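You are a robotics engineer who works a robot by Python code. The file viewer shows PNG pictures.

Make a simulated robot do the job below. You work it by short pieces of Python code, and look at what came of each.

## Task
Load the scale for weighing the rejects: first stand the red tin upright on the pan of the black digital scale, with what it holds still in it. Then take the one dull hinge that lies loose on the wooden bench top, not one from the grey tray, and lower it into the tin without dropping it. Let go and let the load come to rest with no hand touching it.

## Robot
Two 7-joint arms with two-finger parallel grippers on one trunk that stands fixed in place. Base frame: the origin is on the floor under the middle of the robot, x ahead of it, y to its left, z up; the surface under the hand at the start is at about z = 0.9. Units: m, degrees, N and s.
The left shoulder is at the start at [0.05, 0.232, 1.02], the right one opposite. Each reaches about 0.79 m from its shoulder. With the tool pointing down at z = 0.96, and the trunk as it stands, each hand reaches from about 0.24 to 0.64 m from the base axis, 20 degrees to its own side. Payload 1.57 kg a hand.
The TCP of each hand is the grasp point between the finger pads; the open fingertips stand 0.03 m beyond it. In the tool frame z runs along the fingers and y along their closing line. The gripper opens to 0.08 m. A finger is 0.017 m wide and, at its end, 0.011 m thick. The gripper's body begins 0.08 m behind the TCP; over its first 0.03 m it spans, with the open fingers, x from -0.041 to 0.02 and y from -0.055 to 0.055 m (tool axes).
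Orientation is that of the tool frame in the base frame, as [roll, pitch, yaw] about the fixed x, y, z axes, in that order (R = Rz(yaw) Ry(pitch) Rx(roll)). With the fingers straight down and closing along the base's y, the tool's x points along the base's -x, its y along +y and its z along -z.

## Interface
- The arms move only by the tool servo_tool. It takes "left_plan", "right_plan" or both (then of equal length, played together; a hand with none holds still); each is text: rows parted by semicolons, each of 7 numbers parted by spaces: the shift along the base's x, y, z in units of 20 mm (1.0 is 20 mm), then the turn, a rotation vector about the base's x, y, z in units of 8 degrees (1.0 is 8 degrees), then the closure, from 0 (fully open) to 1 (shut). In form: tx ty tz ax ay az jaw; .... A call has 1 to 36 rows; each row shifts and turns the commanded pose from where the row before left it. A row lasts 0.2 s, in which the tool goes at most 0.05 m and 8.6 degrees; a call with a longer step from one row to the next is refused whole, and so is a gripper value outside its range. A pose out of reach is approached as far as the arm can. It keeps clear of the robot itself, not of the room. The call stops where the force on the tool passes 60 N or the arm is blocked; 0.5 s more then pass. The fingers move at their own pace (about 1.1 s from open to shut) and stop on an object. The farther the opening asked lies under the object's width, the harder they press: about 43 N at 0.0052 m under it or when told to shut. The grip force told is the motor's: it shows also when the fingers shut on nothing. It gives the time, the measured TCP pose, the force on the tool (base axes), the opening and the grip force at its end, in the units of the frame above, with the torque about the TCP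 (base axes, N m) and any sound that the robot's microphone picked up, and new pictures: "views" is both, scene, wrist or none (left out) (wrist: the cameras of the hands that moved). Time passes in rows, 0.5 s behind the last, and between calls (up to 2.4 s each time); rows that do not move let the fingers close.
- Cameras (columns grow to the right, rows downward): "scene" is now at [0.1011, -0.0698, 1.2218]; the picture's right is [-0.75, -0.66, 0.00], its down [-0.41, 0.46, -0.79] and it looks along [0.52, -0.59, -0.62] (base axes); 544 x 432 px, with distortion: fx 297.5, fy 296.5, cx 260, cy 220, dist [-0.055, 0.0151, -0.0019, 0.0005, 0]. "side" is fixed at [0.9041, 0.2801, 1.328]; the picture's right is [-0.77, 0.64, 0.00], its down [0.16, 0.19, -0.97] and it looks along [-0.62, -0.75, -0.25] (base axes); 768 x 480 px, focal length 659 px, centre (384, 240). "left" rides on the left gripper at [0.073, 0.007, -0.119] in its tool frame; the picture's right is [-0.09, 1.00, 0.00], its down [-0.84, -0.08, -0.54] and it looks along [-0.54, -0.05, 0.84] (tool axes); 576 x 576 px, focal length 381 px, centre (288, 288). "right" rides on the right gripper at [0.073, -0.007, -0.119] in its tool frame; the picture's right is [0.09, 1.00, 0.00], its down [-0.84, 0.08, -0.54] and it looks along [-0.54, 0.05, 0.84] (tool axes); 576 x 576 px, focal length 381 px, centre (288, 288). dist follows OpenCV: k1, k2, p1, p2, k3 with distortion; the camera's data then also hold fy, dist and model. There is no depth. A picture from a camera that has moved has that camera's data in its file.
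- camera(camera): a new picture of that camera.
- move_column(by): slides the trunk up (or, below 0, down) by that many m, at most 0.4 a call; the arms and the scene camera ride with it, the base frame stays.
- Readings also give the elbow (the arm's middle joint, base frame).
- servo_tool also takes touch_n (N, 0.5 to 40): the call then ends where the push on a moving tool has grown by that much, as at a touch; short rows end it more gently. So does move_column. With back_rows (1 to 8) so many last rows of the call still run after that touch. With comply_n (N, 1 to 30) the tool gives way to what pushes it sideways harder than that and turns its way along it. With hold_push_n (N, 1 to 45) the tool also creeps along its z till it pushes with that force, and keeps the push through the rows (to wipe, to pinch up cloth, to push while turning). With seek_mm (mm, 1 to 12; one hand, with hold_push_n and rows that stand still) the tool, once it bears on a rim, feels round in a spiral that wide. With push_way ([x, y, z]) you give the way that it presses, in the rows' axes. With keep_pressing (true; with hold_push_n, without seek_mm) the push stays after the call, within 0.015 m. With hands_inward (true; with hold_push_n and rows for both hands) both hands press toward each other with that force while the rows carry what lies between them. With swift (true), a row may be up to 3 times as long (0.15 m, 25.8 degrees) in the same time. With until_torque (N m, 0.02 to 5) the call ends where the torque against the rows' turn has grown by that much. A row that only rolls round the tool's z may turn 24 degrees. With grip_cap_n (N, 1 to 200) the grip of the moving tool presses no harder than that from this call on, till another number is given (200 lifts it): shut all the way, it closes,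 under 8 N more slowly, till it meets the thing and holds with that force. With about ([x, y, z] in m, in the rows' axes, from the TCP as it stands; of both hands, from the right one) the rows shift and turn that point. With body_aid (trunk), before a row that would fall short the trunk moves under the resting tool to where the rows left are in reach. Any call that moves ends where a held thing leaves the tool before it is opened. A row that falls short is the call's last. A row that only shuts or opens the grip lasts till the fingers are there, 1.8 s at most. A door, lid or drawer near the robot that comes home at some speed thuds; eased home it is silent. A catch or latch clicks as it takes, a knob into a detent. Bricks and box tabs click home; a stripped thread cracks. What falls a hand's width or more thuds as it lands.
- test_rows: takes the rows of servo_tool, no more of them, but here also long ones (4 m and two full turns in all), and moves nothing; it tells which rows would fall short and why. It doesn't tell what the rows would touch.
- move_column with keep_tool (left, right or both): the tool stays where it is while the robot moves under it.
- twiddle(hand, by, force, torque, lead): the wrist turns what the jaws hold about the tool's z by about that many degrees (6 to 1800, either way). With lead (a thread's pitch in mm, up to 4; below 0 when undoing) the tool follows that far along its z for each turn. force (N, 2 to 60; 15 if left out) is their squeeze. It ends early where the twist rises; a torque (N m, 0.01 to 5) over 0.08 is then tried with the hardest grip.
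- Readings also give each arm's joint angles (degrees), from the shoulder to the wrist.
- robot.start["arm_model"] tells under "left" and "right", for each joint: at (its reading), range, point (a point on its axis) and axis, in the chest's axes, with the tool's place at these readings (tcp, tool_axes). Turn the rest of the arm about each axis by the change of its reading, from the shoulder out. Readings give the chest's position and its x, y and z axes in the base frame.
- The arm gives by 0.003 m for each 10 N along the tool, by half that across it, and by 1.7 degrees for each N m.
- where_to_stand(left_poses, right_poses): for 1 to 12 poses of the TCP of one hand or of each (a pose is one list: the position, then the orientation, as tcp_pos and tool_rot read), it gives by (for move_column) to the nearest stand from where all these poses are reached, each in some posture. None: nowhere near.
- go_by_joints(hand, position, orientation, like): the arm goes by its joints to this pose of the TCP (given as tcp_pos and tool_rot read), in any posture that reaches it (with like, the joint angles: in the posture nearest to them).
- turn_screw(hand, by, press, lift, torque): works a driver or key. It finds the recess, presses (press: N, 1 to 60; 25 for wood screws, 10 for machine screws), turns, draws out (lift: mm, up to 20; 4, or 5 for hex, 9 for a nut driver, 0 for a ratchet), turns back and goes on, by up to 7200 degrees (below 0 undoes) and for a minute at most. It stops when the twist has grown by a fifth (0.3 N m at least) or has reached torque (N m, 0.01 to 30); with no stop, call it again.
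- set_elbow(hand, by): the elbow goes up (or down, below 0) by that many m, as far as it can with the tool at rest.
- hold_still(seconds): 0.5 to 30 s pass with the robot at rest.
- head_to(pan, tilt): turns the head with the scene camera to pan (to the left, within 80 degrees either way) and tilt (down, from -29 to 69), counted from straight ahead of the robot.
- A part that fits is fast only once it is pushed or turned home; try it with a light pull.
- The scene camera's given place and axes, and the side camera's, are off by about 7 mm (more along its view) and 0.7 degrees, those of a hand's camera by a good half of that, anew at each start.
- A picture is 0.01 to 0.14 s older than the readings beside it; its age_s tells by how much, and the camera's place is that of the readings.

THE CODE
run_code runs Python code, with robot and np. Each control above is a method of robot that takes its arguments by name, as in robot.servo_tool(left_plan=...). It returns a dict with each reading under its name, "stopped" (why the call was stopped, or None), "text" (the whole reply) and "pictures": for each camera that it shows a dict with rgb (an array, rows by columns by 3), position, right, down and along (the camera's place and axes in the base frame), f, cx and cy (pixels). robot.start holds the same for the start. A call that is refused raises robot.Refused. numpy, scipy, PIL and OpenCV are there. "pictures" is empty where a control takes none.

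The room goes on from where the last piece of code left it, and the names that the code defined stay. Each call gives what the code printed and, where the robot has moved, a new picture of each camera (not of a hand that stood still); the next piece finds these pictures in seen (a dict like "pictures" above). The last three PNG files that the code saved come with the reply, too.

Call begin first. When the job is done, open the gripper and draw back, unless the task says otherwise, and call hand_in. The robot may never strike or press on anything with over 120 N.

Request:
begin()

```text
The code runs in /workdir/runs/start0.
time: 0.0
left_tcp_pos: [0.3478, -0.0102, 1.1853]
left_tool_rot: [180.0, 0.1, -179.9]
left_contact_force: [-0.1, 0.0, 0.6]
left_wrist_torque: [0.04, -0.01, -0.02]
left_grip_width: 0.0802
left_gripper_force: 0.0
left_joint angles: [145.2, -1.0, -97.3, 52.9, 141.4, -115.2, 62.4]
left_elbow: [0.2178, 0.2042, 1.2618]
right_tcp_pos: [0.2337, -0.3369, 1.1833]
right_tool_rot: [180.0, -0.1, 180.0]
right_contact_force: [-0.3, -0.3, 0.1]
right_wrist_torque: [0.0, 0.01, -0.01]
right_grip_width: 0.0802
right_gripper_force: 0.0
right_joint angles: [18.5, 144.3, 16.5, 92.6, -29.1, 115.2, -163.5]
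right_elbow: [-0.0096, -0.3992, 1.2566]
trunk travel left (down, up): [-0.189, 0.254]
chest position: [0.0002, 0.0009, 1.022]
chest axes: [[1.0, 0.0, 0.0], [0.0, 1.0, 0.0], [0.0, 0.0, 1.0]]
head pan, tilt: [-48.8, 38.1]
at 0 s; pictures: scene, right, left, side
```

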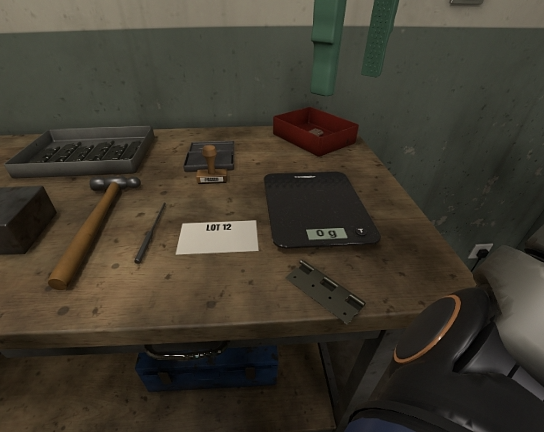

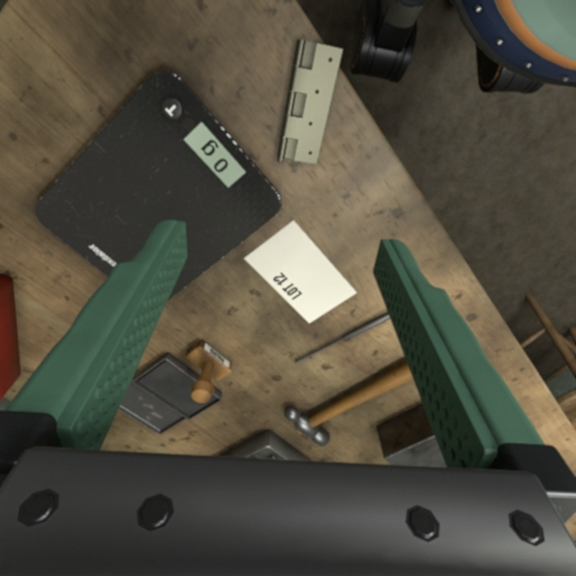

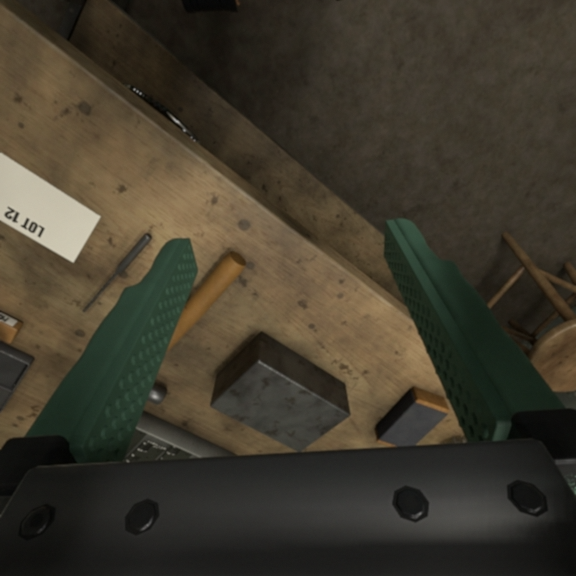

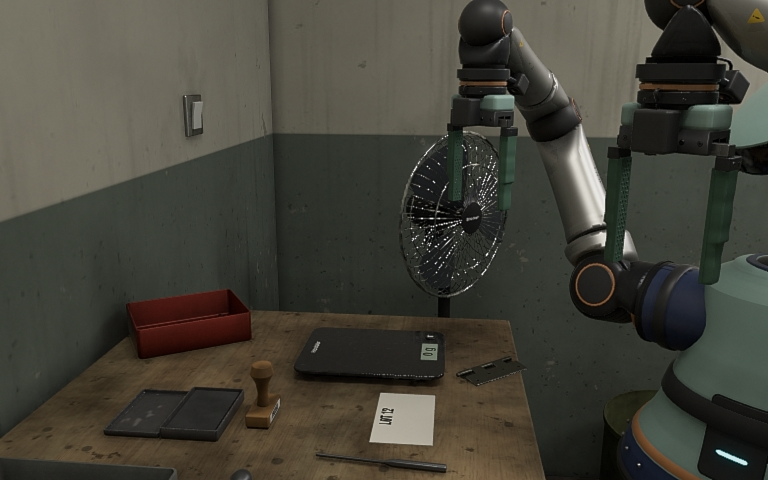

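```python
import numpy as np, cv2
from PIL import Image
from scipy.spatial.transform import Rotation as R
S=robot.start
print(S.keys())
for k,v in S['pictures'].items():
    print(k,{a:b for a,b in v.items() if a!='rgb'})
print(S['arm_model'])
def crop(p,box,sc,name):
    im=Image.fromarray(p['rgb']).crop(box); im=im.resize((int(im.width*sc),int(im.height*sc)),Image.LANCZOS); im.save(name)
P0=S['pictures']
crop(P0['scene'],(240,80,420,340),4,'a.png')
crop(P0['side'],(100,260,560,440),2.5,'b.png')
crop(P0['right'],(230,10,400,200),5,'c.png')
```

```text
dict_keys(['stopped', 'text', 'time', 'left_tcp_pos', 'left_tool_rot', 'left_contact_force', 'left_wrist_torque', 'left_grip_width', 'left_gripper_force', 'left_joint angles', 'left_elbow', 'right_tcp_pos', 'right_tool_rot', 'right_contact_force', 'right_wrist_torque', 'right_grip_width', 'right_gripper_force', 'right_joint angles', 'right_elbow', 'trunk travel left (down, up)', 'chest position', 'chest axes', 'head pan, tilt', 'pictures', 'arm_model'])
scene {'position': array([ 0.1011, -0.0698,  1.2218]), 'right': array([-0.7522, -0.6589,  0.    ]), 'down': array([-0.4062,  0.4637, -0.7874]), 'along': array([ 0.5188, -0.5923, -0.6165]), 'f': 297.5, 'cx': 260.0, 'cy': 220.0, 'fy': 296.5, 'dist': array([-0.055 ,  0.0151, -0.0019,  0.0005,  0.    ]), 'model': 'radial', 'age_s': 0.027}
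right {'position': array([ 0.1621, -0.3451,  1.3023]), 'right': array([-9.310e-02,  9.956e-01, -8.000e-04]), 'down': array([0.8356, 0.0785, 0.5436]), 'along': array([ 0.5413,  0.0499, -0.8393]), 'f': 380.7, 'cx': 288.0, 'cy': 288.0, 'age_s': 0.019}
left {'position': array([ 0.2741, -0.003 ,  1.3053]), 'right': array([ 0.0925,  0.9957, -0.0013]), 'down': array([ 0.8365, -0.0771,  0.5427]), 'along': array([ 0.5403, -0.0513, -0.8399]), 'f': 380.7, 'cx': 288.0, 'cy': 288.0, 'age_s': 0.023}
side {'position': array([0.9041, 0.2801, 1.328 ]), 'right': array([-0.7717,  0.636 ,  0.    ]), 'down': array([ 0.1577,  0.1913, -0.9688]), 'along': array([-0.6161, -0.7476, -0.2479]), 'f': 659.4, 'cx': 384.0, 'cy': 240.0, 'age_s': 0.072}
{'left': {'at': [145.18, -1.04, -97.29, 52.92, 141.41, -115.17, 62.41], 'range': [[-66.0, 170.0], [-23.0, 147.0], [-147.0, 147.0], [2.0, 144.0], [-164.0, 164.0], [-115.0, 115.0], [-172.0, 172.0]], 'point': [[0.05, 0.1677, 0.0], [0.05, 0.2321, 0.0], [0.1004, 0.2305, 0.0725], [0.22, 0.2069, 0.24], [0.2662, 0.1454, 0.2929], [0.3474, -0.01, 0.3754], [0.3474, -0.01, 0.3204]], 'axis': [[0.0, -1.0, 0.0], [-0.821, 0.0, 0.5709], [-0.5708, 0.0182, -0.8209], [0.8157, 0.1269, -0.5644], [-0.4191, 0.8022, -0.4253], [-0.8863, -0.4631, 0.0], [-0.0001, 0.0001, 1.0]], 'slides': [False, False, False, False, False, False, False], 'tcp': [0.3474, -0.0101, 0.1654], 'tool_axes': [[-1.0, 0.0, -0.0001], [0.0, 1.0, -0.0001], [0.0001, -0.0001, -1.0]]}, 'right': {'at': [18.47, 144.34, 16.51, 92.61, -29.09, 115.16, -163.51], 'range': [[-66.0, 170.0], [-23.0, 147.0], [-147.0, 147.0], [2.0, 144.0], [-164.0, 164.0], [-115.0, 115.0], [-172.0, 172.0]], 'point': [[0.05, -0.1677, 0.0], [0.05, -0.2321, 0.0], [0.0273, -0.2836, 0.0681], [-0.0087, -0.3992, 0.2362], [0.0661, -0.3871, 0.2908], [0.2343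, -0.3373, 0.3732], [0.2343, -0.3373, 0.3182]], 'axis': [[0.0, -1.0, 0.0], [-0.9485, 0.0, -0.3168], [-0.2574, -0.583, 0.7707], [-0.4466, 0.779, 0.4401], [0.8677, 0.2572, 0.4253], [-0.2842, 0.9588, 0.0001], [0.0001, 0.0001, -1.0]], 'slides': [False, False, False, False, False, False, False], 'tcp': [0.2343, -0.3373, 0.1632], 'tool_axes': [[-1.0, -0.0004, -0.0001], [-0.0004, 1.0, 0.0001], [0.0001, 0.0001, -1.0]]}}
at 0 s; pictures: a.png, b.png, c.png
```

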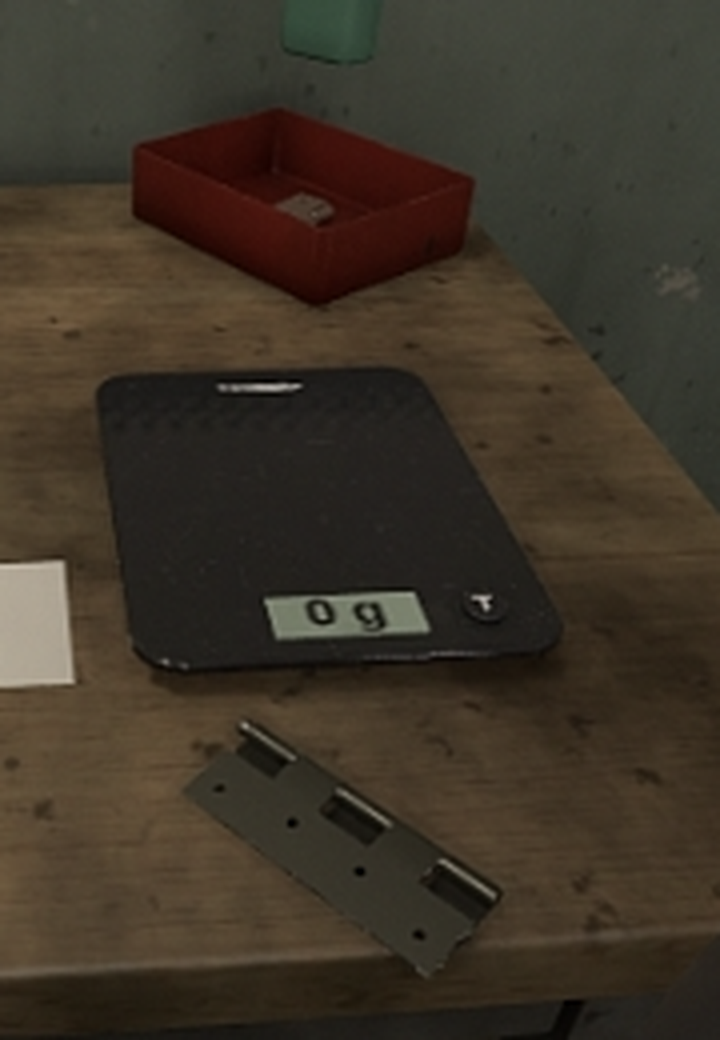

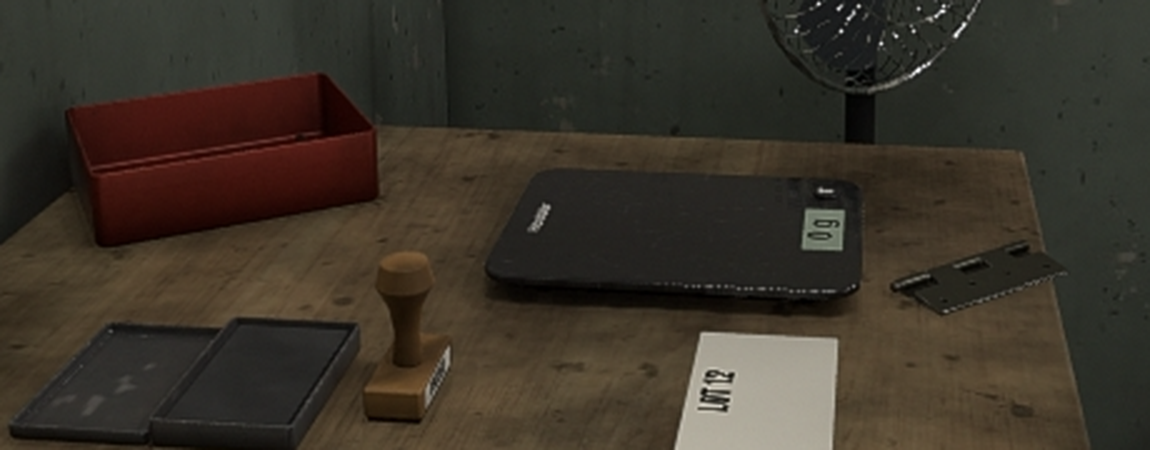

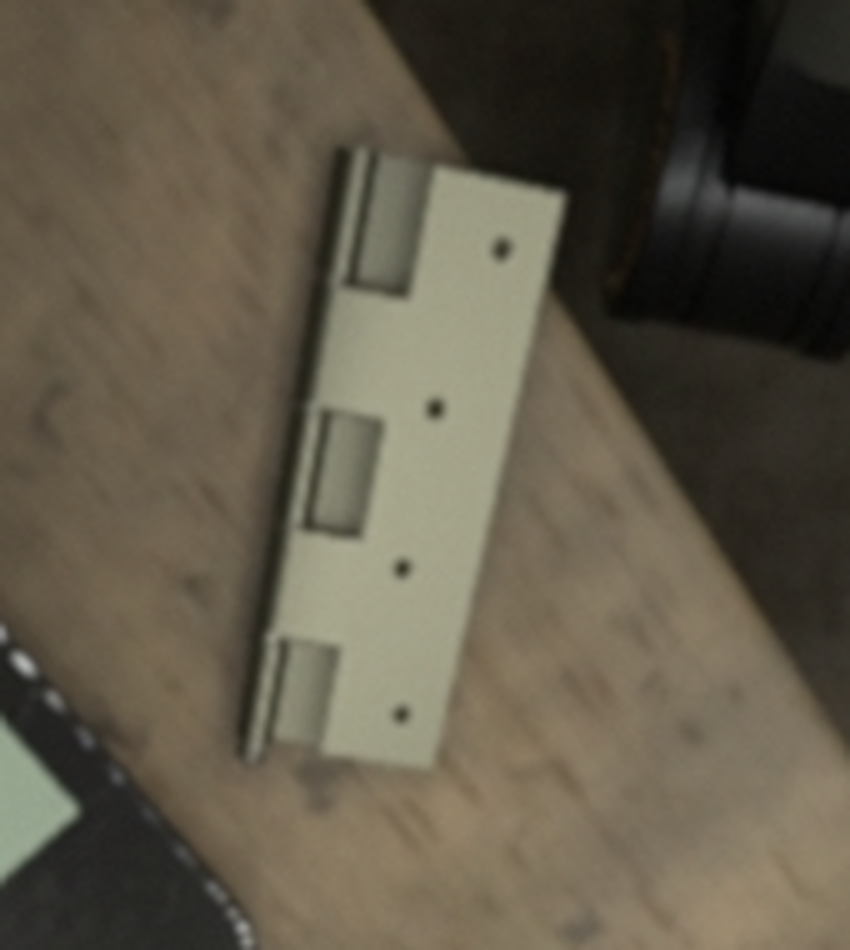

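```python
np.set_printoptions(precision=4,suppress=True)
def ray(p,u,v):
    if 'dist' in p:
        K=np.array([[p['f'],0,p['cx']],[0,p['fy'],p['cy']],[0,0,1.]])
        x,y=cv2.undistortPoints(np.array([[[u,v]]],float),K,np.array(p['dist']))[0,0]
    else:
        x=(u-p['cx'])/p['f']; y=(v-p['cy'])/p['f']
    d=p['along']+x*p['right']+y*p['down']
    return np.array(p['position']),d/np.linalg.norm(d)
def onz(p,u,v,z):
    o,d=ray(p,u,v); return o+d*(z-o[2])/d[2]
def tri(*obs):
    A=np.zeros((3,3));b=np.zeros(3);rs=[]
    for p,u,v in obs:
        o,d=ray(p,u,v);M=np.eye(3)-np.outer(d,d);A+=M;b+=M@o;rs.append((o,M))
    X=np.linalg.solve(A,b)
    return X,[round(float(np.linalg.norm(M@(X-o))),4) for o,M in rs]
def proj(p,X):
    d=np.array(X)-p['position'];z=d@p['along'];x=d@p['right']/z;y=d@p['down']/z
    if 'dist' in p:
        k1,k2,p1,p2,k3=p['dist'];r2=x*x+y*y;c=1+k1*r2+k2*r2*r2+k3*r2**3
        x,y=x*c+2*p1*x*y+p2*(r2+2*x*x), y*c+p1*(r2+2*y*y)+2*p2*x*y
    return np.array([p['cx']+p['f']*x,p['cy']+p.get('fy',p['f'])*y])
sc,sd,rt=P0['scene'],P0['side'],P0['right']
A=lambda x,y:(sc,240+x/4,80+y/4)
B=lambda x,y:(sd,100+x/2.5,260+y/2.5)
C=lambda x,y:(rt,230+x/5,10+y/5)
print('tin top',tri(A(135,150),B(95,175)),tri(A(280,108),B(68,110)),tri(A(474,180),B(322,73)),tri(A(322,230),B(375,128)))
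print('tin bot',tri(A(135,215),B(102,245)),tri(A(318,303),B(378,198)))
print('hinge',tri(A(187,793),B(942,314),C(433,768)),tri(A(430,977),B(1068,272),C(567,192)))
print('hinge',tri(A(243,725),B(893,288),C(250,762)),tri(A(500,895),B(1026,243),C(350,150)))
print('T',tri(A(484,603),B(826,190),(rt,172,108)))
print('card',tri((sc,176,254),(sd,433,445),(rt,356,292)),tri((sc,258,251),(sd,435,395),(rt,294,221)),tri((sc,256,221),(sd,380,393),(rt,245,258)))
```

```text
tin top (array([ 0.5949, -0.6881,  0.9476]), [0.0033, 0.0033]) (array([ 0.5669, -0.8185,  0.9491]), [0.0054, 0.0054]) (array([ 0.3967, -0.7818,  0.9484]), [0.0051, 0.0051]) (array([ 0.4253, -0.6487,  0.9497]), [0.0038, 0.0038])
tin bot (array([ 0.5946, -0.6895,  0.9013]), [0.0039, 0.0039]) (array([ 0.4244, -0.6529,  0.9006]), [0.0057, 0.0057])
hinge (array([ 0.2599, -0.3031,  0.8964]), [0.0038, 0.0064, 0.0068]) (array([ 0.1579, -0.2933,  0.8946]), [0.0039, 0.0053, 0.0051])
hinge (array([ 0.2618, -0.3407,  0.8996]), [0.0033, 0.007, 0.0066]) (array([ 0.1542, -0.3317,  0.8996]), [0.0038, 0.0072, 0.0067])
T (array([ 0.2184, -0.4434,  0.9174]), [0.0028, 0.007, 0.006])
card (array([ 0.416 , -0.2301,  0.8971]), [0.0011, 0.0068, 0.0063]) (array([ 0.3264, -0.3193,  0.897 ]), [0.002, 0.0062, 0.0065]) (array([ 0.3794, -0.3736,  0.8969]), [0.0021, 0.0061, 0.0061])
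at 0 s; pictures: none, as the robot has not moved
```

```python
print('bench back',onz(sc,10,135,.9),onz(sc,270,126,.9),onz(sd,0,440,.9),onz(sd,125,340,.9))
print('bench right',onz(sc,362,139,.9),onz(sc,475,280,.9),onz(sd,255,311,.9),onz(sd,509,321,.9))
print('bench front',onz(rt,300,0,.9),onz(rt,576,440,.9))
for uv in [(165,62),(288,203),(30,208),(160,310)]: print('scale',onz(rt,*uv,.918))
for uv in [(95,370),(415,367),(575,650),(135,670)]: print('scale sc',onz(*A(*uv),.918))
print('display',[onz(rt,*uv,.918) for uv in [(201,122),(246,172),(229,188),(184,141)]], 'T',onz(rt,172,108,.918))
print('switch',onz(sd,195,115,1.25))
import inspect
print([m for m in dir(robot) if not m.startswith('_')])
```

```text
bench back [ 1.1866 -0.1998  0.9   ] [ 0.6486 -0.7399  0.9   ] [ 0.8102 -0.5573  0.9   ] [ 0.5907 -0.7697  0.9   ]
bench right [ 0.3993 -0.8327  0.9   ] [ 0.0496 -0.4754  0.9   ] [ 0.3595 -0.7545  0.9   ] [ 0.0374 -0.4239  0.9   ]
bench front [ 0.1319 -0.3381  0.9   ] [0.6817 0.1938 0.9   ]
scale [ 0.187  -0.4504  0.918 ]
scale [ 0.304  -0.3321  0.918 ]
scale [ 0.335  -0.6037  0.918 ]
scale [ 0.4575 -0.4785  0.918 ]
scale sc [ 0.457 -0.488  0.918]
scale sc [ 0.333  -0.6018  0.918 ]
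scale sc [ 0.1782 -0.4437  0.918 ]
scale sc [ 0.2977 -0.3252  0.918 ]
display [array([ 0.2329, -0.4208,  0.918 ]), array([ 0.2757, -0.3772,  0.918 ]), array([ 0.2937, -0.394 ,  0.918 ]), array([ 0.2515, -0.4376,  0.918 ])] T [ 0.2233 -0.447   0.918 ]
switch [ 0.3884 -0.8929  1.25  ]
['Refused', 'start']
at 0 s; pictures: none, as the robot has not moved
```

```python
from scipy.optimize import least_squares
AM=S['arm_model']['right']
def fk(q,chest=(0,0,1.022)):
    T=np.eye(4);pts=[]
    for i in range(7):
        a=np.array(AM['axis'][i]);a=a/np.linalg.norm(a);p=np.array(AM['point'][i])
        pts.append(T[:3,:3]@p+T[:3,3]+chest)
        Rm=R.from_rotvec(a*np.radians(q[i]-AM['at'][i])).as_matrix()
        M=np.eye(4);M[:3,:3]=Rm;M[:3,3]=p-Rm@p;T=T@M
    return T[:3,:3]@np.array(AM['tcp'])+T[:3,3]+chest, T[:3,:3]@np.array(AM['tool_axes']).T, pts
lo,hi=np.array(AM['range']).T
def ik(pos,Rm,q0,chest=(0,0,1.022),w=2e-5):
    q0=np.clip(q0,lo+1,hi-1)
    def f(q):
        p,r,_=fk(q,chest)
        return np.r_[p-pos,0.2*R.from_matrix(r@Rm.T).as_rotvec(),w*(q-q0)]
    s=least_squares(f,q0,bounds=(lo,hi))
    return s.x,np.linalg.norm(s.fun[:6])
def Rtool(yaw,tilt,flip=False):
    # fingers lean towards azimuth yaw; flip: camera on the far side
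    r=R.from_euler('z',yaw,degrees=True)*R.from_euler('y',-tilt,degrees=True)*R.from_euler('xyz',[180,0,0 if flip else 180],degrees=True)
    return r.as_matrix()
rng=np.random.default_rng(0)
for flip in (False,True):
  for name,pos,yaw,tilt in [('grasp',[.51,-.668,.942],-12.5,28),('place',[.285,-.43,.96],44,28),('place2',[.385,-.435,.96],-46,28),('hinge',[.21,-.317,.932],-5,0)]:
    sols=[]
    for k in range(14):
        q,e=ik(np.array(pos),Rtool(yaw,tilt,flip),rng.uniform(lo,hi)*.7)
        if e<2e-3: sols.append((np.min(np.minimum(q-lo,hi-q)),q))
    sols.sort(key=lambda s:-s[0])
    print(flip,name)
    for m,q in sols[:4]: print('   ',round(m),q.round(0),fk(q)[2][3].round(2))
```

```text
False grasp
    36 [112.  30. 102.  38.  84.  75. 124.] [ 0.28 -0.39  1.11]
    32 [ 118.   31.  115.   38. -113.  -70.  -54.] [ 0.27 -0.4   1.13]
    30 [100.  30.  78.  38. -67. -85. -54.] [ 0.29 -0.39  1.07]
    23 [ 92.  33.  58.  38. -43. -92. -50.] [ 0.29 -0.41  1.04]
False place
    24 [ 58. 123. -47. 117. -49.  75. 135.] [-0.07 -0.49  1.11]
    19 [ 135.   -4.   96.  117. -116.  -94. -149.] [ 0.26 -0.23  1.23]
    18 [ 48. 129. -45. 117. -42.  69. 130.] [-0.07 -0.47  1.15]
    18 [152.  -1. 108. 117.  53.  79.  40.] [ 0.19 -0.25  1.28]
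False place2
    23 [  1. 112.  13. 121.  88. -85.  80.] [ 0.07 -0.5   1.14]
    19 [-15. 102.  35. 121.  82. -96.  79.] [ 0.08 -0.52  1.09]
    8 [ 103.   83.  -78.  121. -104.  107. -103.] [ 0.1  -0.52  1.04]
    4 [ -62.   97.   86.  121.   77. -105.   77.] [ 0.1  -0.52  1.05]
False hinge
    0 [ 109.   93.  -73.  144.  120. -111.   62.] [ 0.05 -0.53  1.03]
    0 [  85.   93.  -49.  144.  121. -110.   61.] [ 0.05 -0.53  1.04]
    0 [  -8.   86.   46.  144.  120. -114.   64.] [ 0.06 -0.53  1.02]
    0 [  91.   93.  -55.  144.  120. -110.   61.] [ 0.05 -0.53  1.03]
True grasp
    36 [ 115.   65. -109.   38.  -79.   74.  -17.] [ 0.18 -0.49  1.08]
    36 [109.  29.  97.  38. -90. -77. 124.] [ 0.28 -0.39  1.1 ]
    36 [103.  66. -84.  38. -93.  79. -17.] [ 0.18 -0.49  1.06]
    36 [112.  30. 102.  38.  84.  75. -56.] [ 0.28 -0.39  1.11]
True place
    27 [ 70. 118. -53. 117. -55.  81. -39.] [-0.06 -0.5   1.08]
    27 [ 84. 114. -60. 117. -59.  87. -35.] [-0.05 -0.51  1.04]
    22 [ 54. 125. -46. 117. -46.  72. -47.] [-0.07 -0.48  1.13]
    20 [ 52. 127. -45. 117. -45.  71. -48.] [-0.07 -0.48  1.13]
True place2
    23 [  -1.  110.   16.  121.   87.  -87. -100.] [ 0.07 -0.51  1.13]
    23 [  3. 115.   9. 121. -90.  81.  80.] [ 0.06 -0.5   1.15]
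    6 [  89.   82.  -63.  121.   75. -109. -103.] [ 0.11 -0.52  1.03]
    6 [  87.   82.  -60.  121. -106.  109.   76.] [ 0.11 -0.52  1.03]
True hinge
    0 [ 40. 110. -11. 144. -56.  94.  51.] [ 0.   -0.51  1.11]
    0 [  99.   93.  -63.  144.  120. -111. -118.] [ 0.05 -0.53  1.03]
    0 [ 27. 147. -15. 144. -40.  65.  25.] [-0.04 -0.4   1.25]
    0 [ 86.  93. -50. 144. -59. 110.  61.] [ 0.05 -0.53  1.03]
at 0 s; pictures: none, as the robot has not moved
```

```python
r=robot.head_to(pan=-80,tilt=15)
p=r['pictures']['scene'];H1=p
crop(p,(0,0,544,432),2,'a.png')
print({a:b for a,b in p.items() if a!='rgb'})
```

```text
{'position': array([ 0.0575, -0.0998,  1.2612]), 'right': array([-0.985 , -0.1725,  0.    ]), 'down': array([-0.0449,  0.2563, -0.9655]), 'along': array([ 0.1666, -0.9511, -0.2602]), 'f': 297.5, 'cx': 260.0, 'cy': 220.0, 'fy': 296.5, 'dist': array([-0.055 ,  0.0151, -0.0019,  0.0005,  0.    ]), 'model': 'radial', 'age_s': 0.02}
at 1 s; pictures: scene, side, a.png
```

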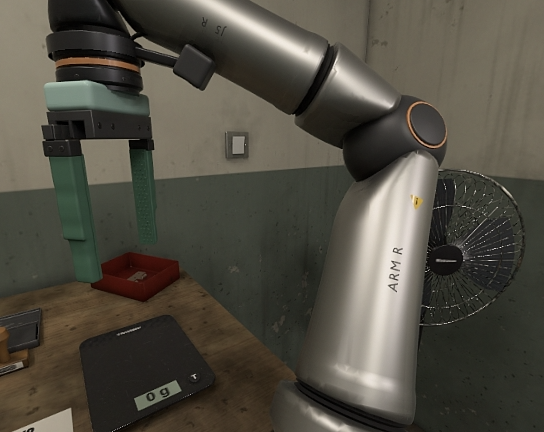

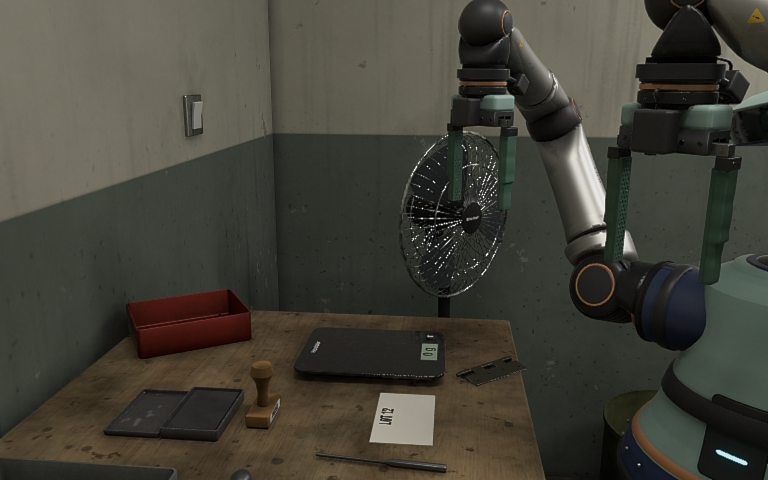

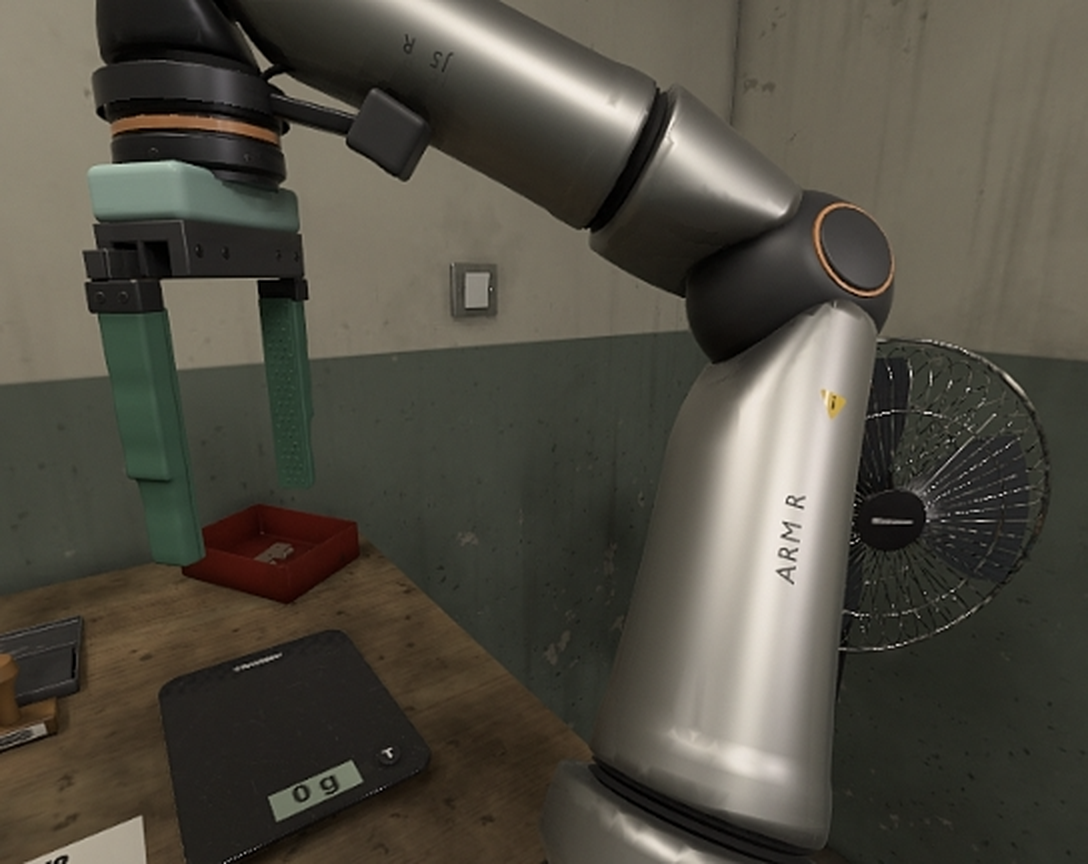

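```python
print('fan',tri((H1,447,260),(sd,472,218)))
print('switch',tri((H1,238,145),(sd,196,115)))
last=S
def upd(r):
    global last
    last=r; return r
def pose(r=None):
    r=r or last
    return np.array(r['right_tcp_pos']),R.from_euler('xyz',r['right_tool_rot'],degrees=True).as_matrix()
def rows(dp,rv,jaw,step=.03,ang=7,n=None):
    n=n or max(1,int(np.ceil(max(np.linalg.norm(dp)/step,np.linalg.norm(rv)/ang))))
    a=np.r_[np.array(dp)/.02/n,np.array(rv)/8/n]
    return [' '.join('%.4f'%x for x in a)+' %.4f'%jaw]*n
def plan(pos,Rm,jaw,step=.03,ang=7,frm=None):
    p,r=frm or pose()
    rv=np.degrees(R.from_matrix(Rm@r.T).as_rotvec())
    return rows(np.array(pos)-p,rv,jaw,step,ang)
def show(r):
    print('stopped',r['stopped'],'t',r['time'])
    for k in r:
        if k.startswith('right_') or k in('chest position','sound'): print('  ',k,r[k])
    ex=[l for l in r['text'].split('\n') if not l.startswith(('left_','right_','time','chest','trunk','head'))]
    if ex: print('  ',ex)
def run(rs,**kw):
    r=upd(robot.servo_tool(right_plan='; '.join(rs),**kw)); show(r); return r
def go(pos,Rm,jaw,step=.03,ang=7,**kw):
    return run(plan(pos,Rm,jaw,step,ang),**kw)
upd(robot.head_to(pan=-55,tilt=35))
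p0,r0=pose()
p1=np.array([.33,-.48,1.16]);R1=Rtool(80,0,True)
p2=np.array([.46,-.66,1.09]);R2=Rtool(-12.5,28,True)
rs=plan(p1,R1,0)+plan(p2,R2,0,frm=(p1,R1))
print(len(rs))
print(robot.test_rows(right_plan='; '.join(rs))['text'])
```

```text
fan (array([-0.2685, -0.8058,  0.9841]), [0.0057, 0.0057])
switch (array([ 0.3033, -1.0806,  1.2418]), [0.0044, 0.0044])
29
every row is in reach
at 3 s; pictures: scene, side
```

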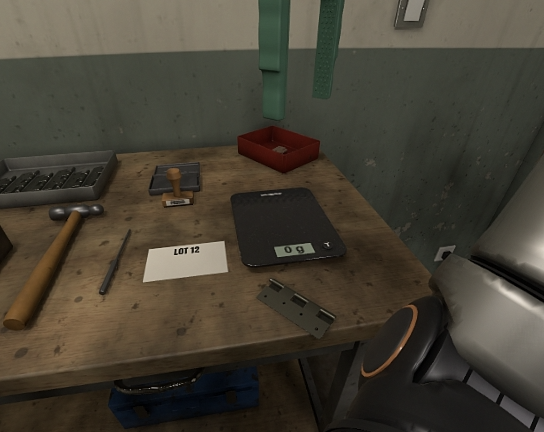

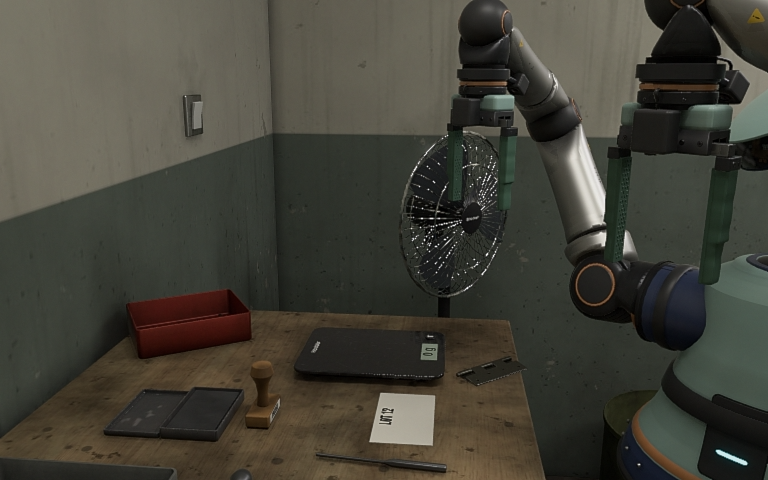

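```python
r=go(np.array([.33,-.48,1.16]),Rtool(80,0,True),0)
r=go(np.array([.33,-.48,1.12]),Rtool(44,28,True),0,views='wrist')
V1=r['pictures']['right']
```

```text
stopped None t 6.1
   right_tcp_pos [0.3314, -0.4811, 1.1587]
   right_tool_rot [-179.8, -0.2, 79.9]
   right_contact_force [-1.0, 0.1, -0.1]
   right_wrist_torque [0.0, 0.06, -0.02]
   right_grip_width 0.0802
   right_gripper_force 0.0
   right_joint angles [-2.6, 142.5, 5.1, 63.6, -40.7, 111.3, -92.7]
   right_elbow [0.0822, -0.4121, 1.251]
   chest position [0.0002, 0.0009, 1.0215]
   ["right joints allow a turn about the tool's z of: [260.0, -80.0]"]
stopped None t 7.9
   right_tcp_pos [0.3293, -0.4786, 1.1195]
   right_tool_rot [179.8, -27.9, 44.1]
   right_contact_force [-0.3, 0.3, -0.4]
   right_wrist_torque [0.0, 0.02, -0.02]
   right_grip_width 0.0802
   right_gripper_force 0.0
   right_joint angles [19.5, 130.1, -9.6, 78.9, -30.3, 93.4, -54.8]
   right_elbow [0.0051, -0.4597, 1.2023]
   chest position [0.0004, 0.0009, 1.0215]
   ["right joints allow a turn about the tool's z of: [240.0, -130.0]"]
at 8 s; pictures: scene, right, side
```

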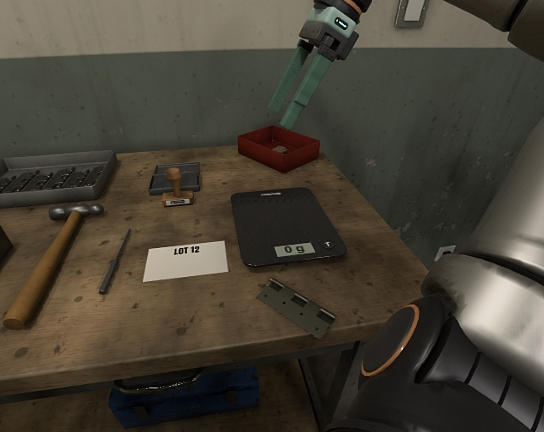

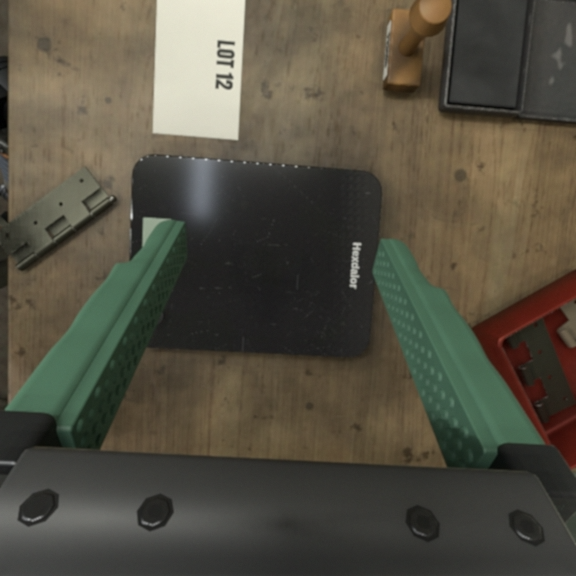

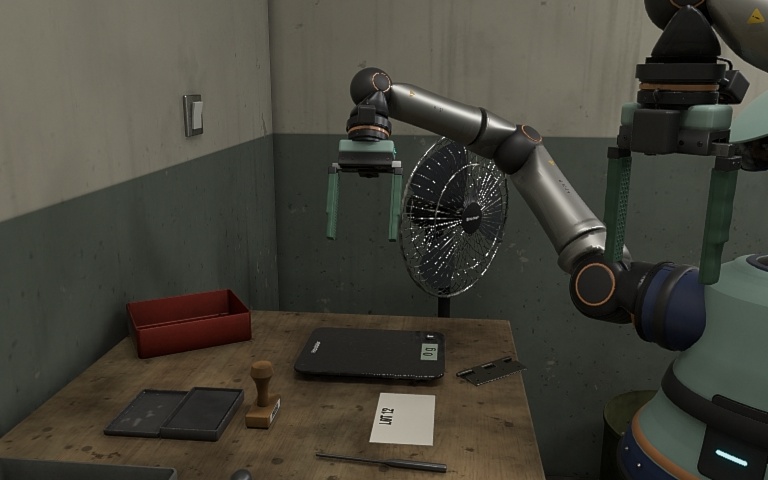

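```python
r=go(np.array([.27,-.52,1.10]),Rtool(44,28,True),0,views='wrist')
V2=r['pictures']['right'];crop(V2,(0,0,576,576),2,'a.png')
r=go(np.array([.44,-.69,1.07]),Rtool(-12.5,28,True),0,views='wrist')
V3=r['pictures']['right'];crop(V3,(0,0,576,576),2,'b.png')
```

```text
stopped None t 8.9
   right_tcp_pos [0.2698, -0.5199, 1.101]
   right_tool_rot [179.8, -28.0, 44.1]
   right_contact_force [-0.2, -0.5, 0.7]
   right_wrist_torque [-0.01, 0.04, -0.01]
   right_grip_width 0.0802
   right_gripper_force 0.0
   right_joint angles [35.2, 127.6, -22.2, 80.3, -35.7, 98.8, -60.0]
   right_elbow [-0.0341, -0.4688, 1.1752]
   chest position [0.0003, 0.001, 1.0215]
   ["right joints allow a turn about the tool's z of: [250.0, -120.0]"]
stopped None t 11.1
   right_tcp_pos [0.4387, -0.6861, 1.0732]
   right_tool_rot [-179.4, -27.3, -12.7]
   right_contact_force [-1.2, -0.3, -0.5]
   right_wrist_torque [-0.03, -0.03, 0.02]
   right_grip_width 0.0802
   right_gripper_force 0.1
   right_joint angles [-36.5, 129.9, 1.2, 19.2, -25.0, 84.9, -34.6]
   right_elbow [0.1759, -0.461, 1.1607]
   chest position [-0.0, 0.0009, 1.0221]
   ["right joints allow a turn about the tool's z of: [210.0, -140.0]"]
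at 11 s; pictures: scene, right, side, a.png, b.png
```

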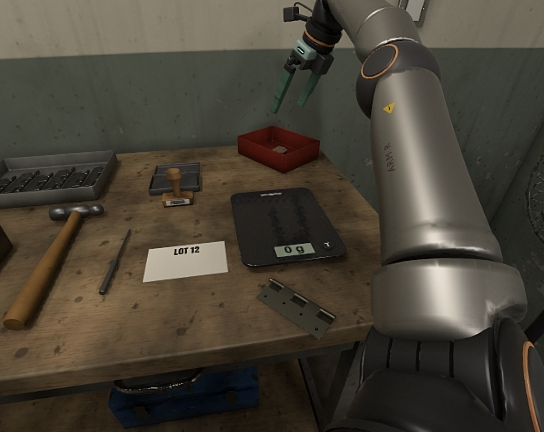

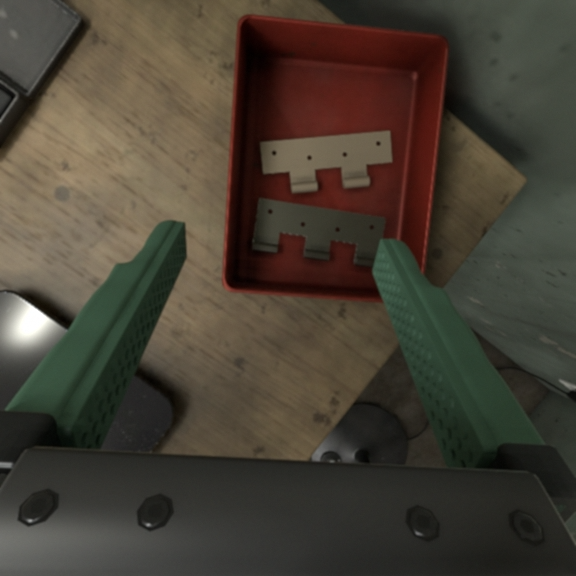

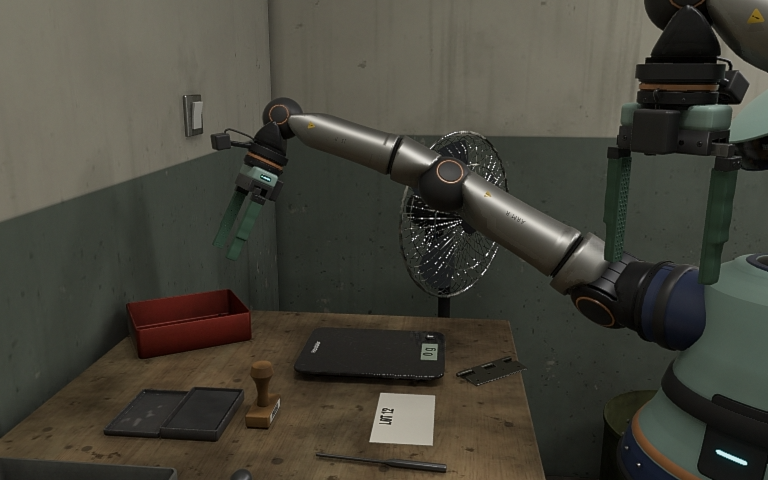

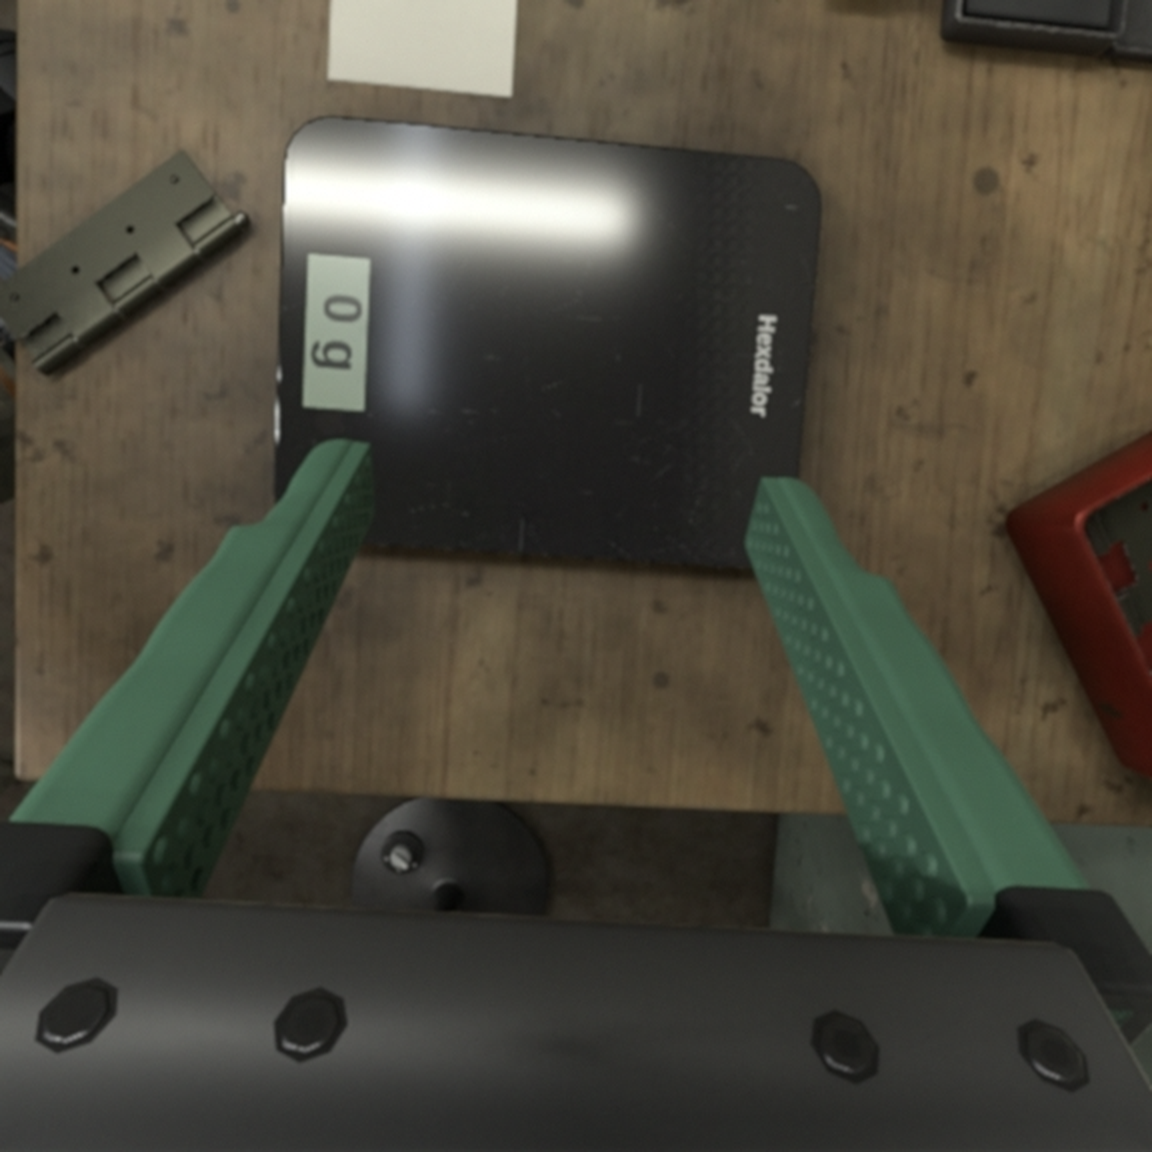

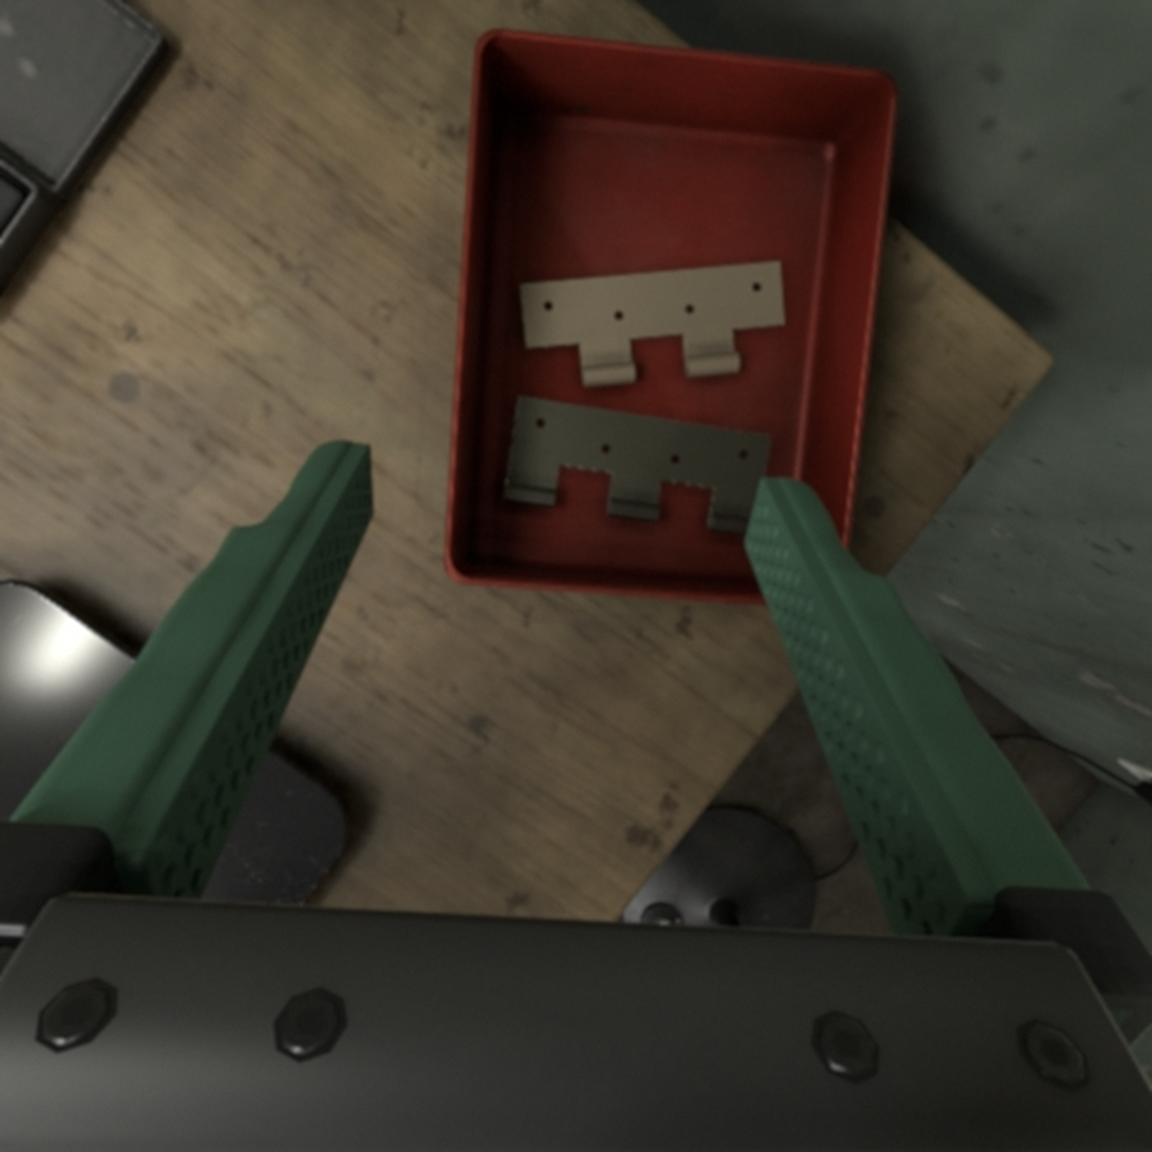

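```python
def o2(p,u,v,z): return onz(p,u/2,v/2,z)
tc=[o2(V3,*uv,.948) for uv in [(480,29),(899,72),(845,603),(445,579)]]
for i in range(4):
    d=tc[(i+1)%4]-tc[i];print(tc[i],np.linalg.norm(d),np.degrees(np.arctan2(d[1],d[0])))
print('tin corner near', tri((V3,450/2,577/2),(V2,1010/2,520/2),(V1,474,329)))
print('leaf1',[o2(V3,*uv,.904) for uv in [(520,284),(780,261),(784,325),(525,347)]])
print('leaf2',[o2(V3,*uv,.904) for uv in [(519,396),(770,434),(505,498)]])
print('card',tri((V1,153,133),(V2,328/2,79/2),(rt,294,221)),tri((V1,239,139),(V2,512/2,96/2),(rt,245,258)))
print('disp',tri((V1,143,218),(V2,308/2,254/2),(rt,246,172)))
s=[o2(V2,*uv,.918) for uv in [(286,113),(823,161),(795,570),(273,537)]]
for i in range(4):
    d=s[(i+1)%4]-s[i];print(s[i],np.linalg.norm(d),np.degrees(np.arctan2(d[1],d[0])))
print('disp',[o2(V2,*uv,.918) for uv in [(308,254),(371,259),(364,411),(302,408)]])
r=upd(robot.move_column(by=0.07,keep_tool='right'));show(r)
```

```text
[ 0.606  -0.6835  0.948 ] 0.13938573140579053 -102.14827591544869
[ 0.5767 -0.8198  0.948 ] 0.17873104364246842 168.33730395480788
[ 0.4016 -0.7836  0.948 ] 0.14141557240125474 78.56656783078752
[ 0.4296 -0.645   0.948 ] 0.18048963722208936 -12.308304998184736
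tin corner near (array([ 0.4261, -0.6445,  0.9167]), [0.0026, 0.004, 0.0017])
leaf1 [array([ 0.537, -0.685,  0.904]), array([ 0.5328, -0.7881,  0.904 ]), array([ 0.5081, -0.787 ,  0.904 ]), array([ 0.5129, -0.6836,  0.904 ])]
leaf2 [array([ 0.4943, -0.6785,  0.904 ]), array([ 0.4662, -0.7767,  0.904 ]), array([ 0.4552, -0.6672,  0.904 ])]
card (array([ 0.3233, -0.3231,  0.9171]), [0.0022, 0.0023, 0.0008]) (array([ 0.3759, -0.3742,  0.9143]), [0.0025, 0.0019, 0.0011])
disp (array([ 0.2707, -0.3751,  0.9342]), [0.0021, 0.0016, 0.0008])
[ 0.2998 -0.324   0.918 ] 0.21782038961214806 -44.88962403657268
[ 0.4542 -0.4777  0.918 ] 0.16931847381067866 -133.72946449781125
[ 0.3371 -0.6001  0.918 ] 0.2213333217805083 134.98436636783575
[ 0.1807 -0.4436  0.918 ] 0.1687970111183472 45.08180615278268
disp [array([ 0.2694, -0.3693,  0.918 ]), array([ 0.2873, -0.3871,  0.918 ]), array([ 0.244, -0.43 ,  0.918]), array([ 0.2257, -0.4126,  0.918 ])]
stopped None t 12.9
   right_tcp_pos [0.4387, -0.6864, 1.0734]
   right_tool_rot [-179.5, -27.5, -12.6]
   right_contact_force [0.4, 0.6, 0.8]
   right_wrist_torque [-0.02, 0.03, -0.01]
   right_grip_width 0.0802
   right_gripper_force 0.1
   right_joint angles [-24.0, 124.9, -6.6, 43.1, -30.8, 68.6, -29.7]
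   right_elbow [0.1377, -0.475, 1.2313]
   chest position [0.0005, -0.0005, 1.0876]
at 13 s; pictures: scene, left, side
```

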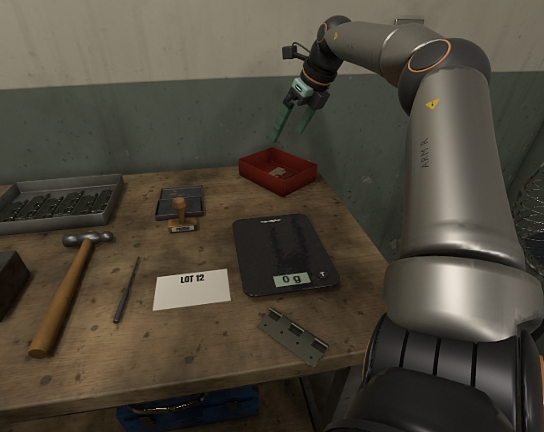

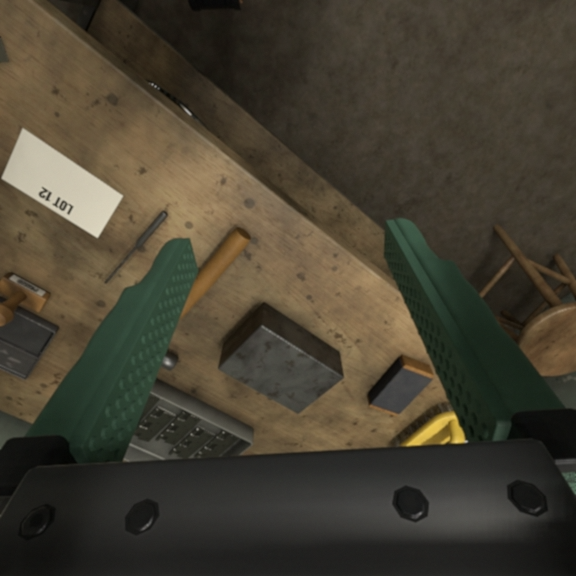

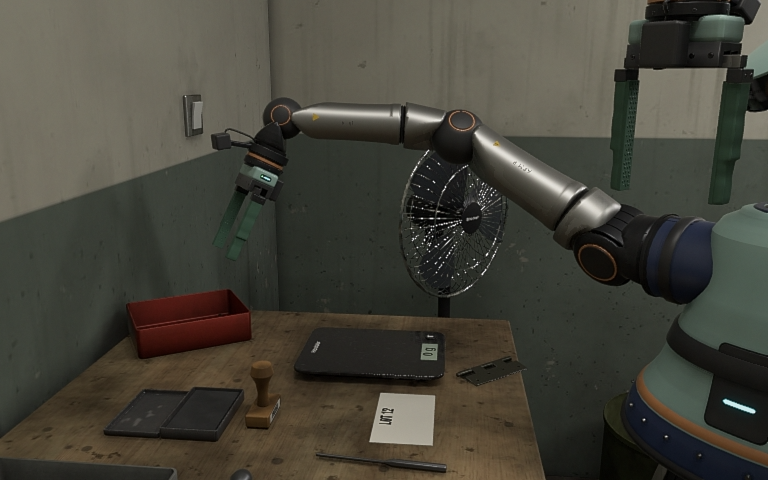

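```python
r=go(np.array([.485,-.661,1.03]),Rtool(-12.3,28,True),0,views='wrist')
V4=r['pictures']['right'];crop(V4,(0,0,576,576),2,'a.png')
views=[rt,V1,V2,V3,V4]
sift=cv2.SIFT_create(contrastThreshold=0.008)
def feats(p):
    g=cv2.cvtColor(p['rgb'],cv2.COLOR_RGB2GRAY)
    m=np.full(g.shape,255,np.uint8);m[440:]=0
    cv2.fillPoly(m,[np.array([(160,210),(195,215),(195,270),(105,460),(0,460),(0,390)]),np.array([(370,230),(410,230),(545,440),(435,470),(365,275)])],0)
    return sift.detectAndCompute(g,m)
F=[feats(v) for v in views]
M=[]
for i in range(len(views)):
    for j in range(i+1,len(views)):
        ms=cv2.BFMatcher().knnMatch(F[i][1],F[j][1],k=2);n=0
        for a,b in ms:
            if a.distance<.75*b.distance:
                u=np.array(F[i][0][a.queryIdx].pt);v=np.array(F[j][0][a.trainIdx].pt)
                X,e=tri((views[i],*u),(views[j],*v))
                if max(e)<.006 and .86<X[2]<.97: M.append((i,j,u,v));n+=1
        print(i,j,n)
```

```text
stopped None t 13.9
   right_tcp_pos [0.4852, -0.662, 1.0292]
   right_tool_rot [179.9, -28.4, -12.5]
   right_contact_force [0.9, 0.2, -0.2]
   right_wrist_torque [0.0, -0.01, 0.01]
   right_grip_width 0.0802
   right_gripper_force 0.0
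   right_joint angles [-31.7, 126.4, -3.2, 48.8, -29.5, 58.6, -25.1]
   right_elbow [0.1551, -0.4709, 1.2241]
   chest position [0.0004, -0.0005, 1.0877]
   ["right joints allow a turn about the tool's z of: [220.0, -150.0]"]
0 1 134
0 2 98
0 3 4
0 4 10
1 2 357
1 3 91
1 4 69
2 3 84
2 4 86
3 4 334
at 14 s; pictures: scene, right, side, a.png
```

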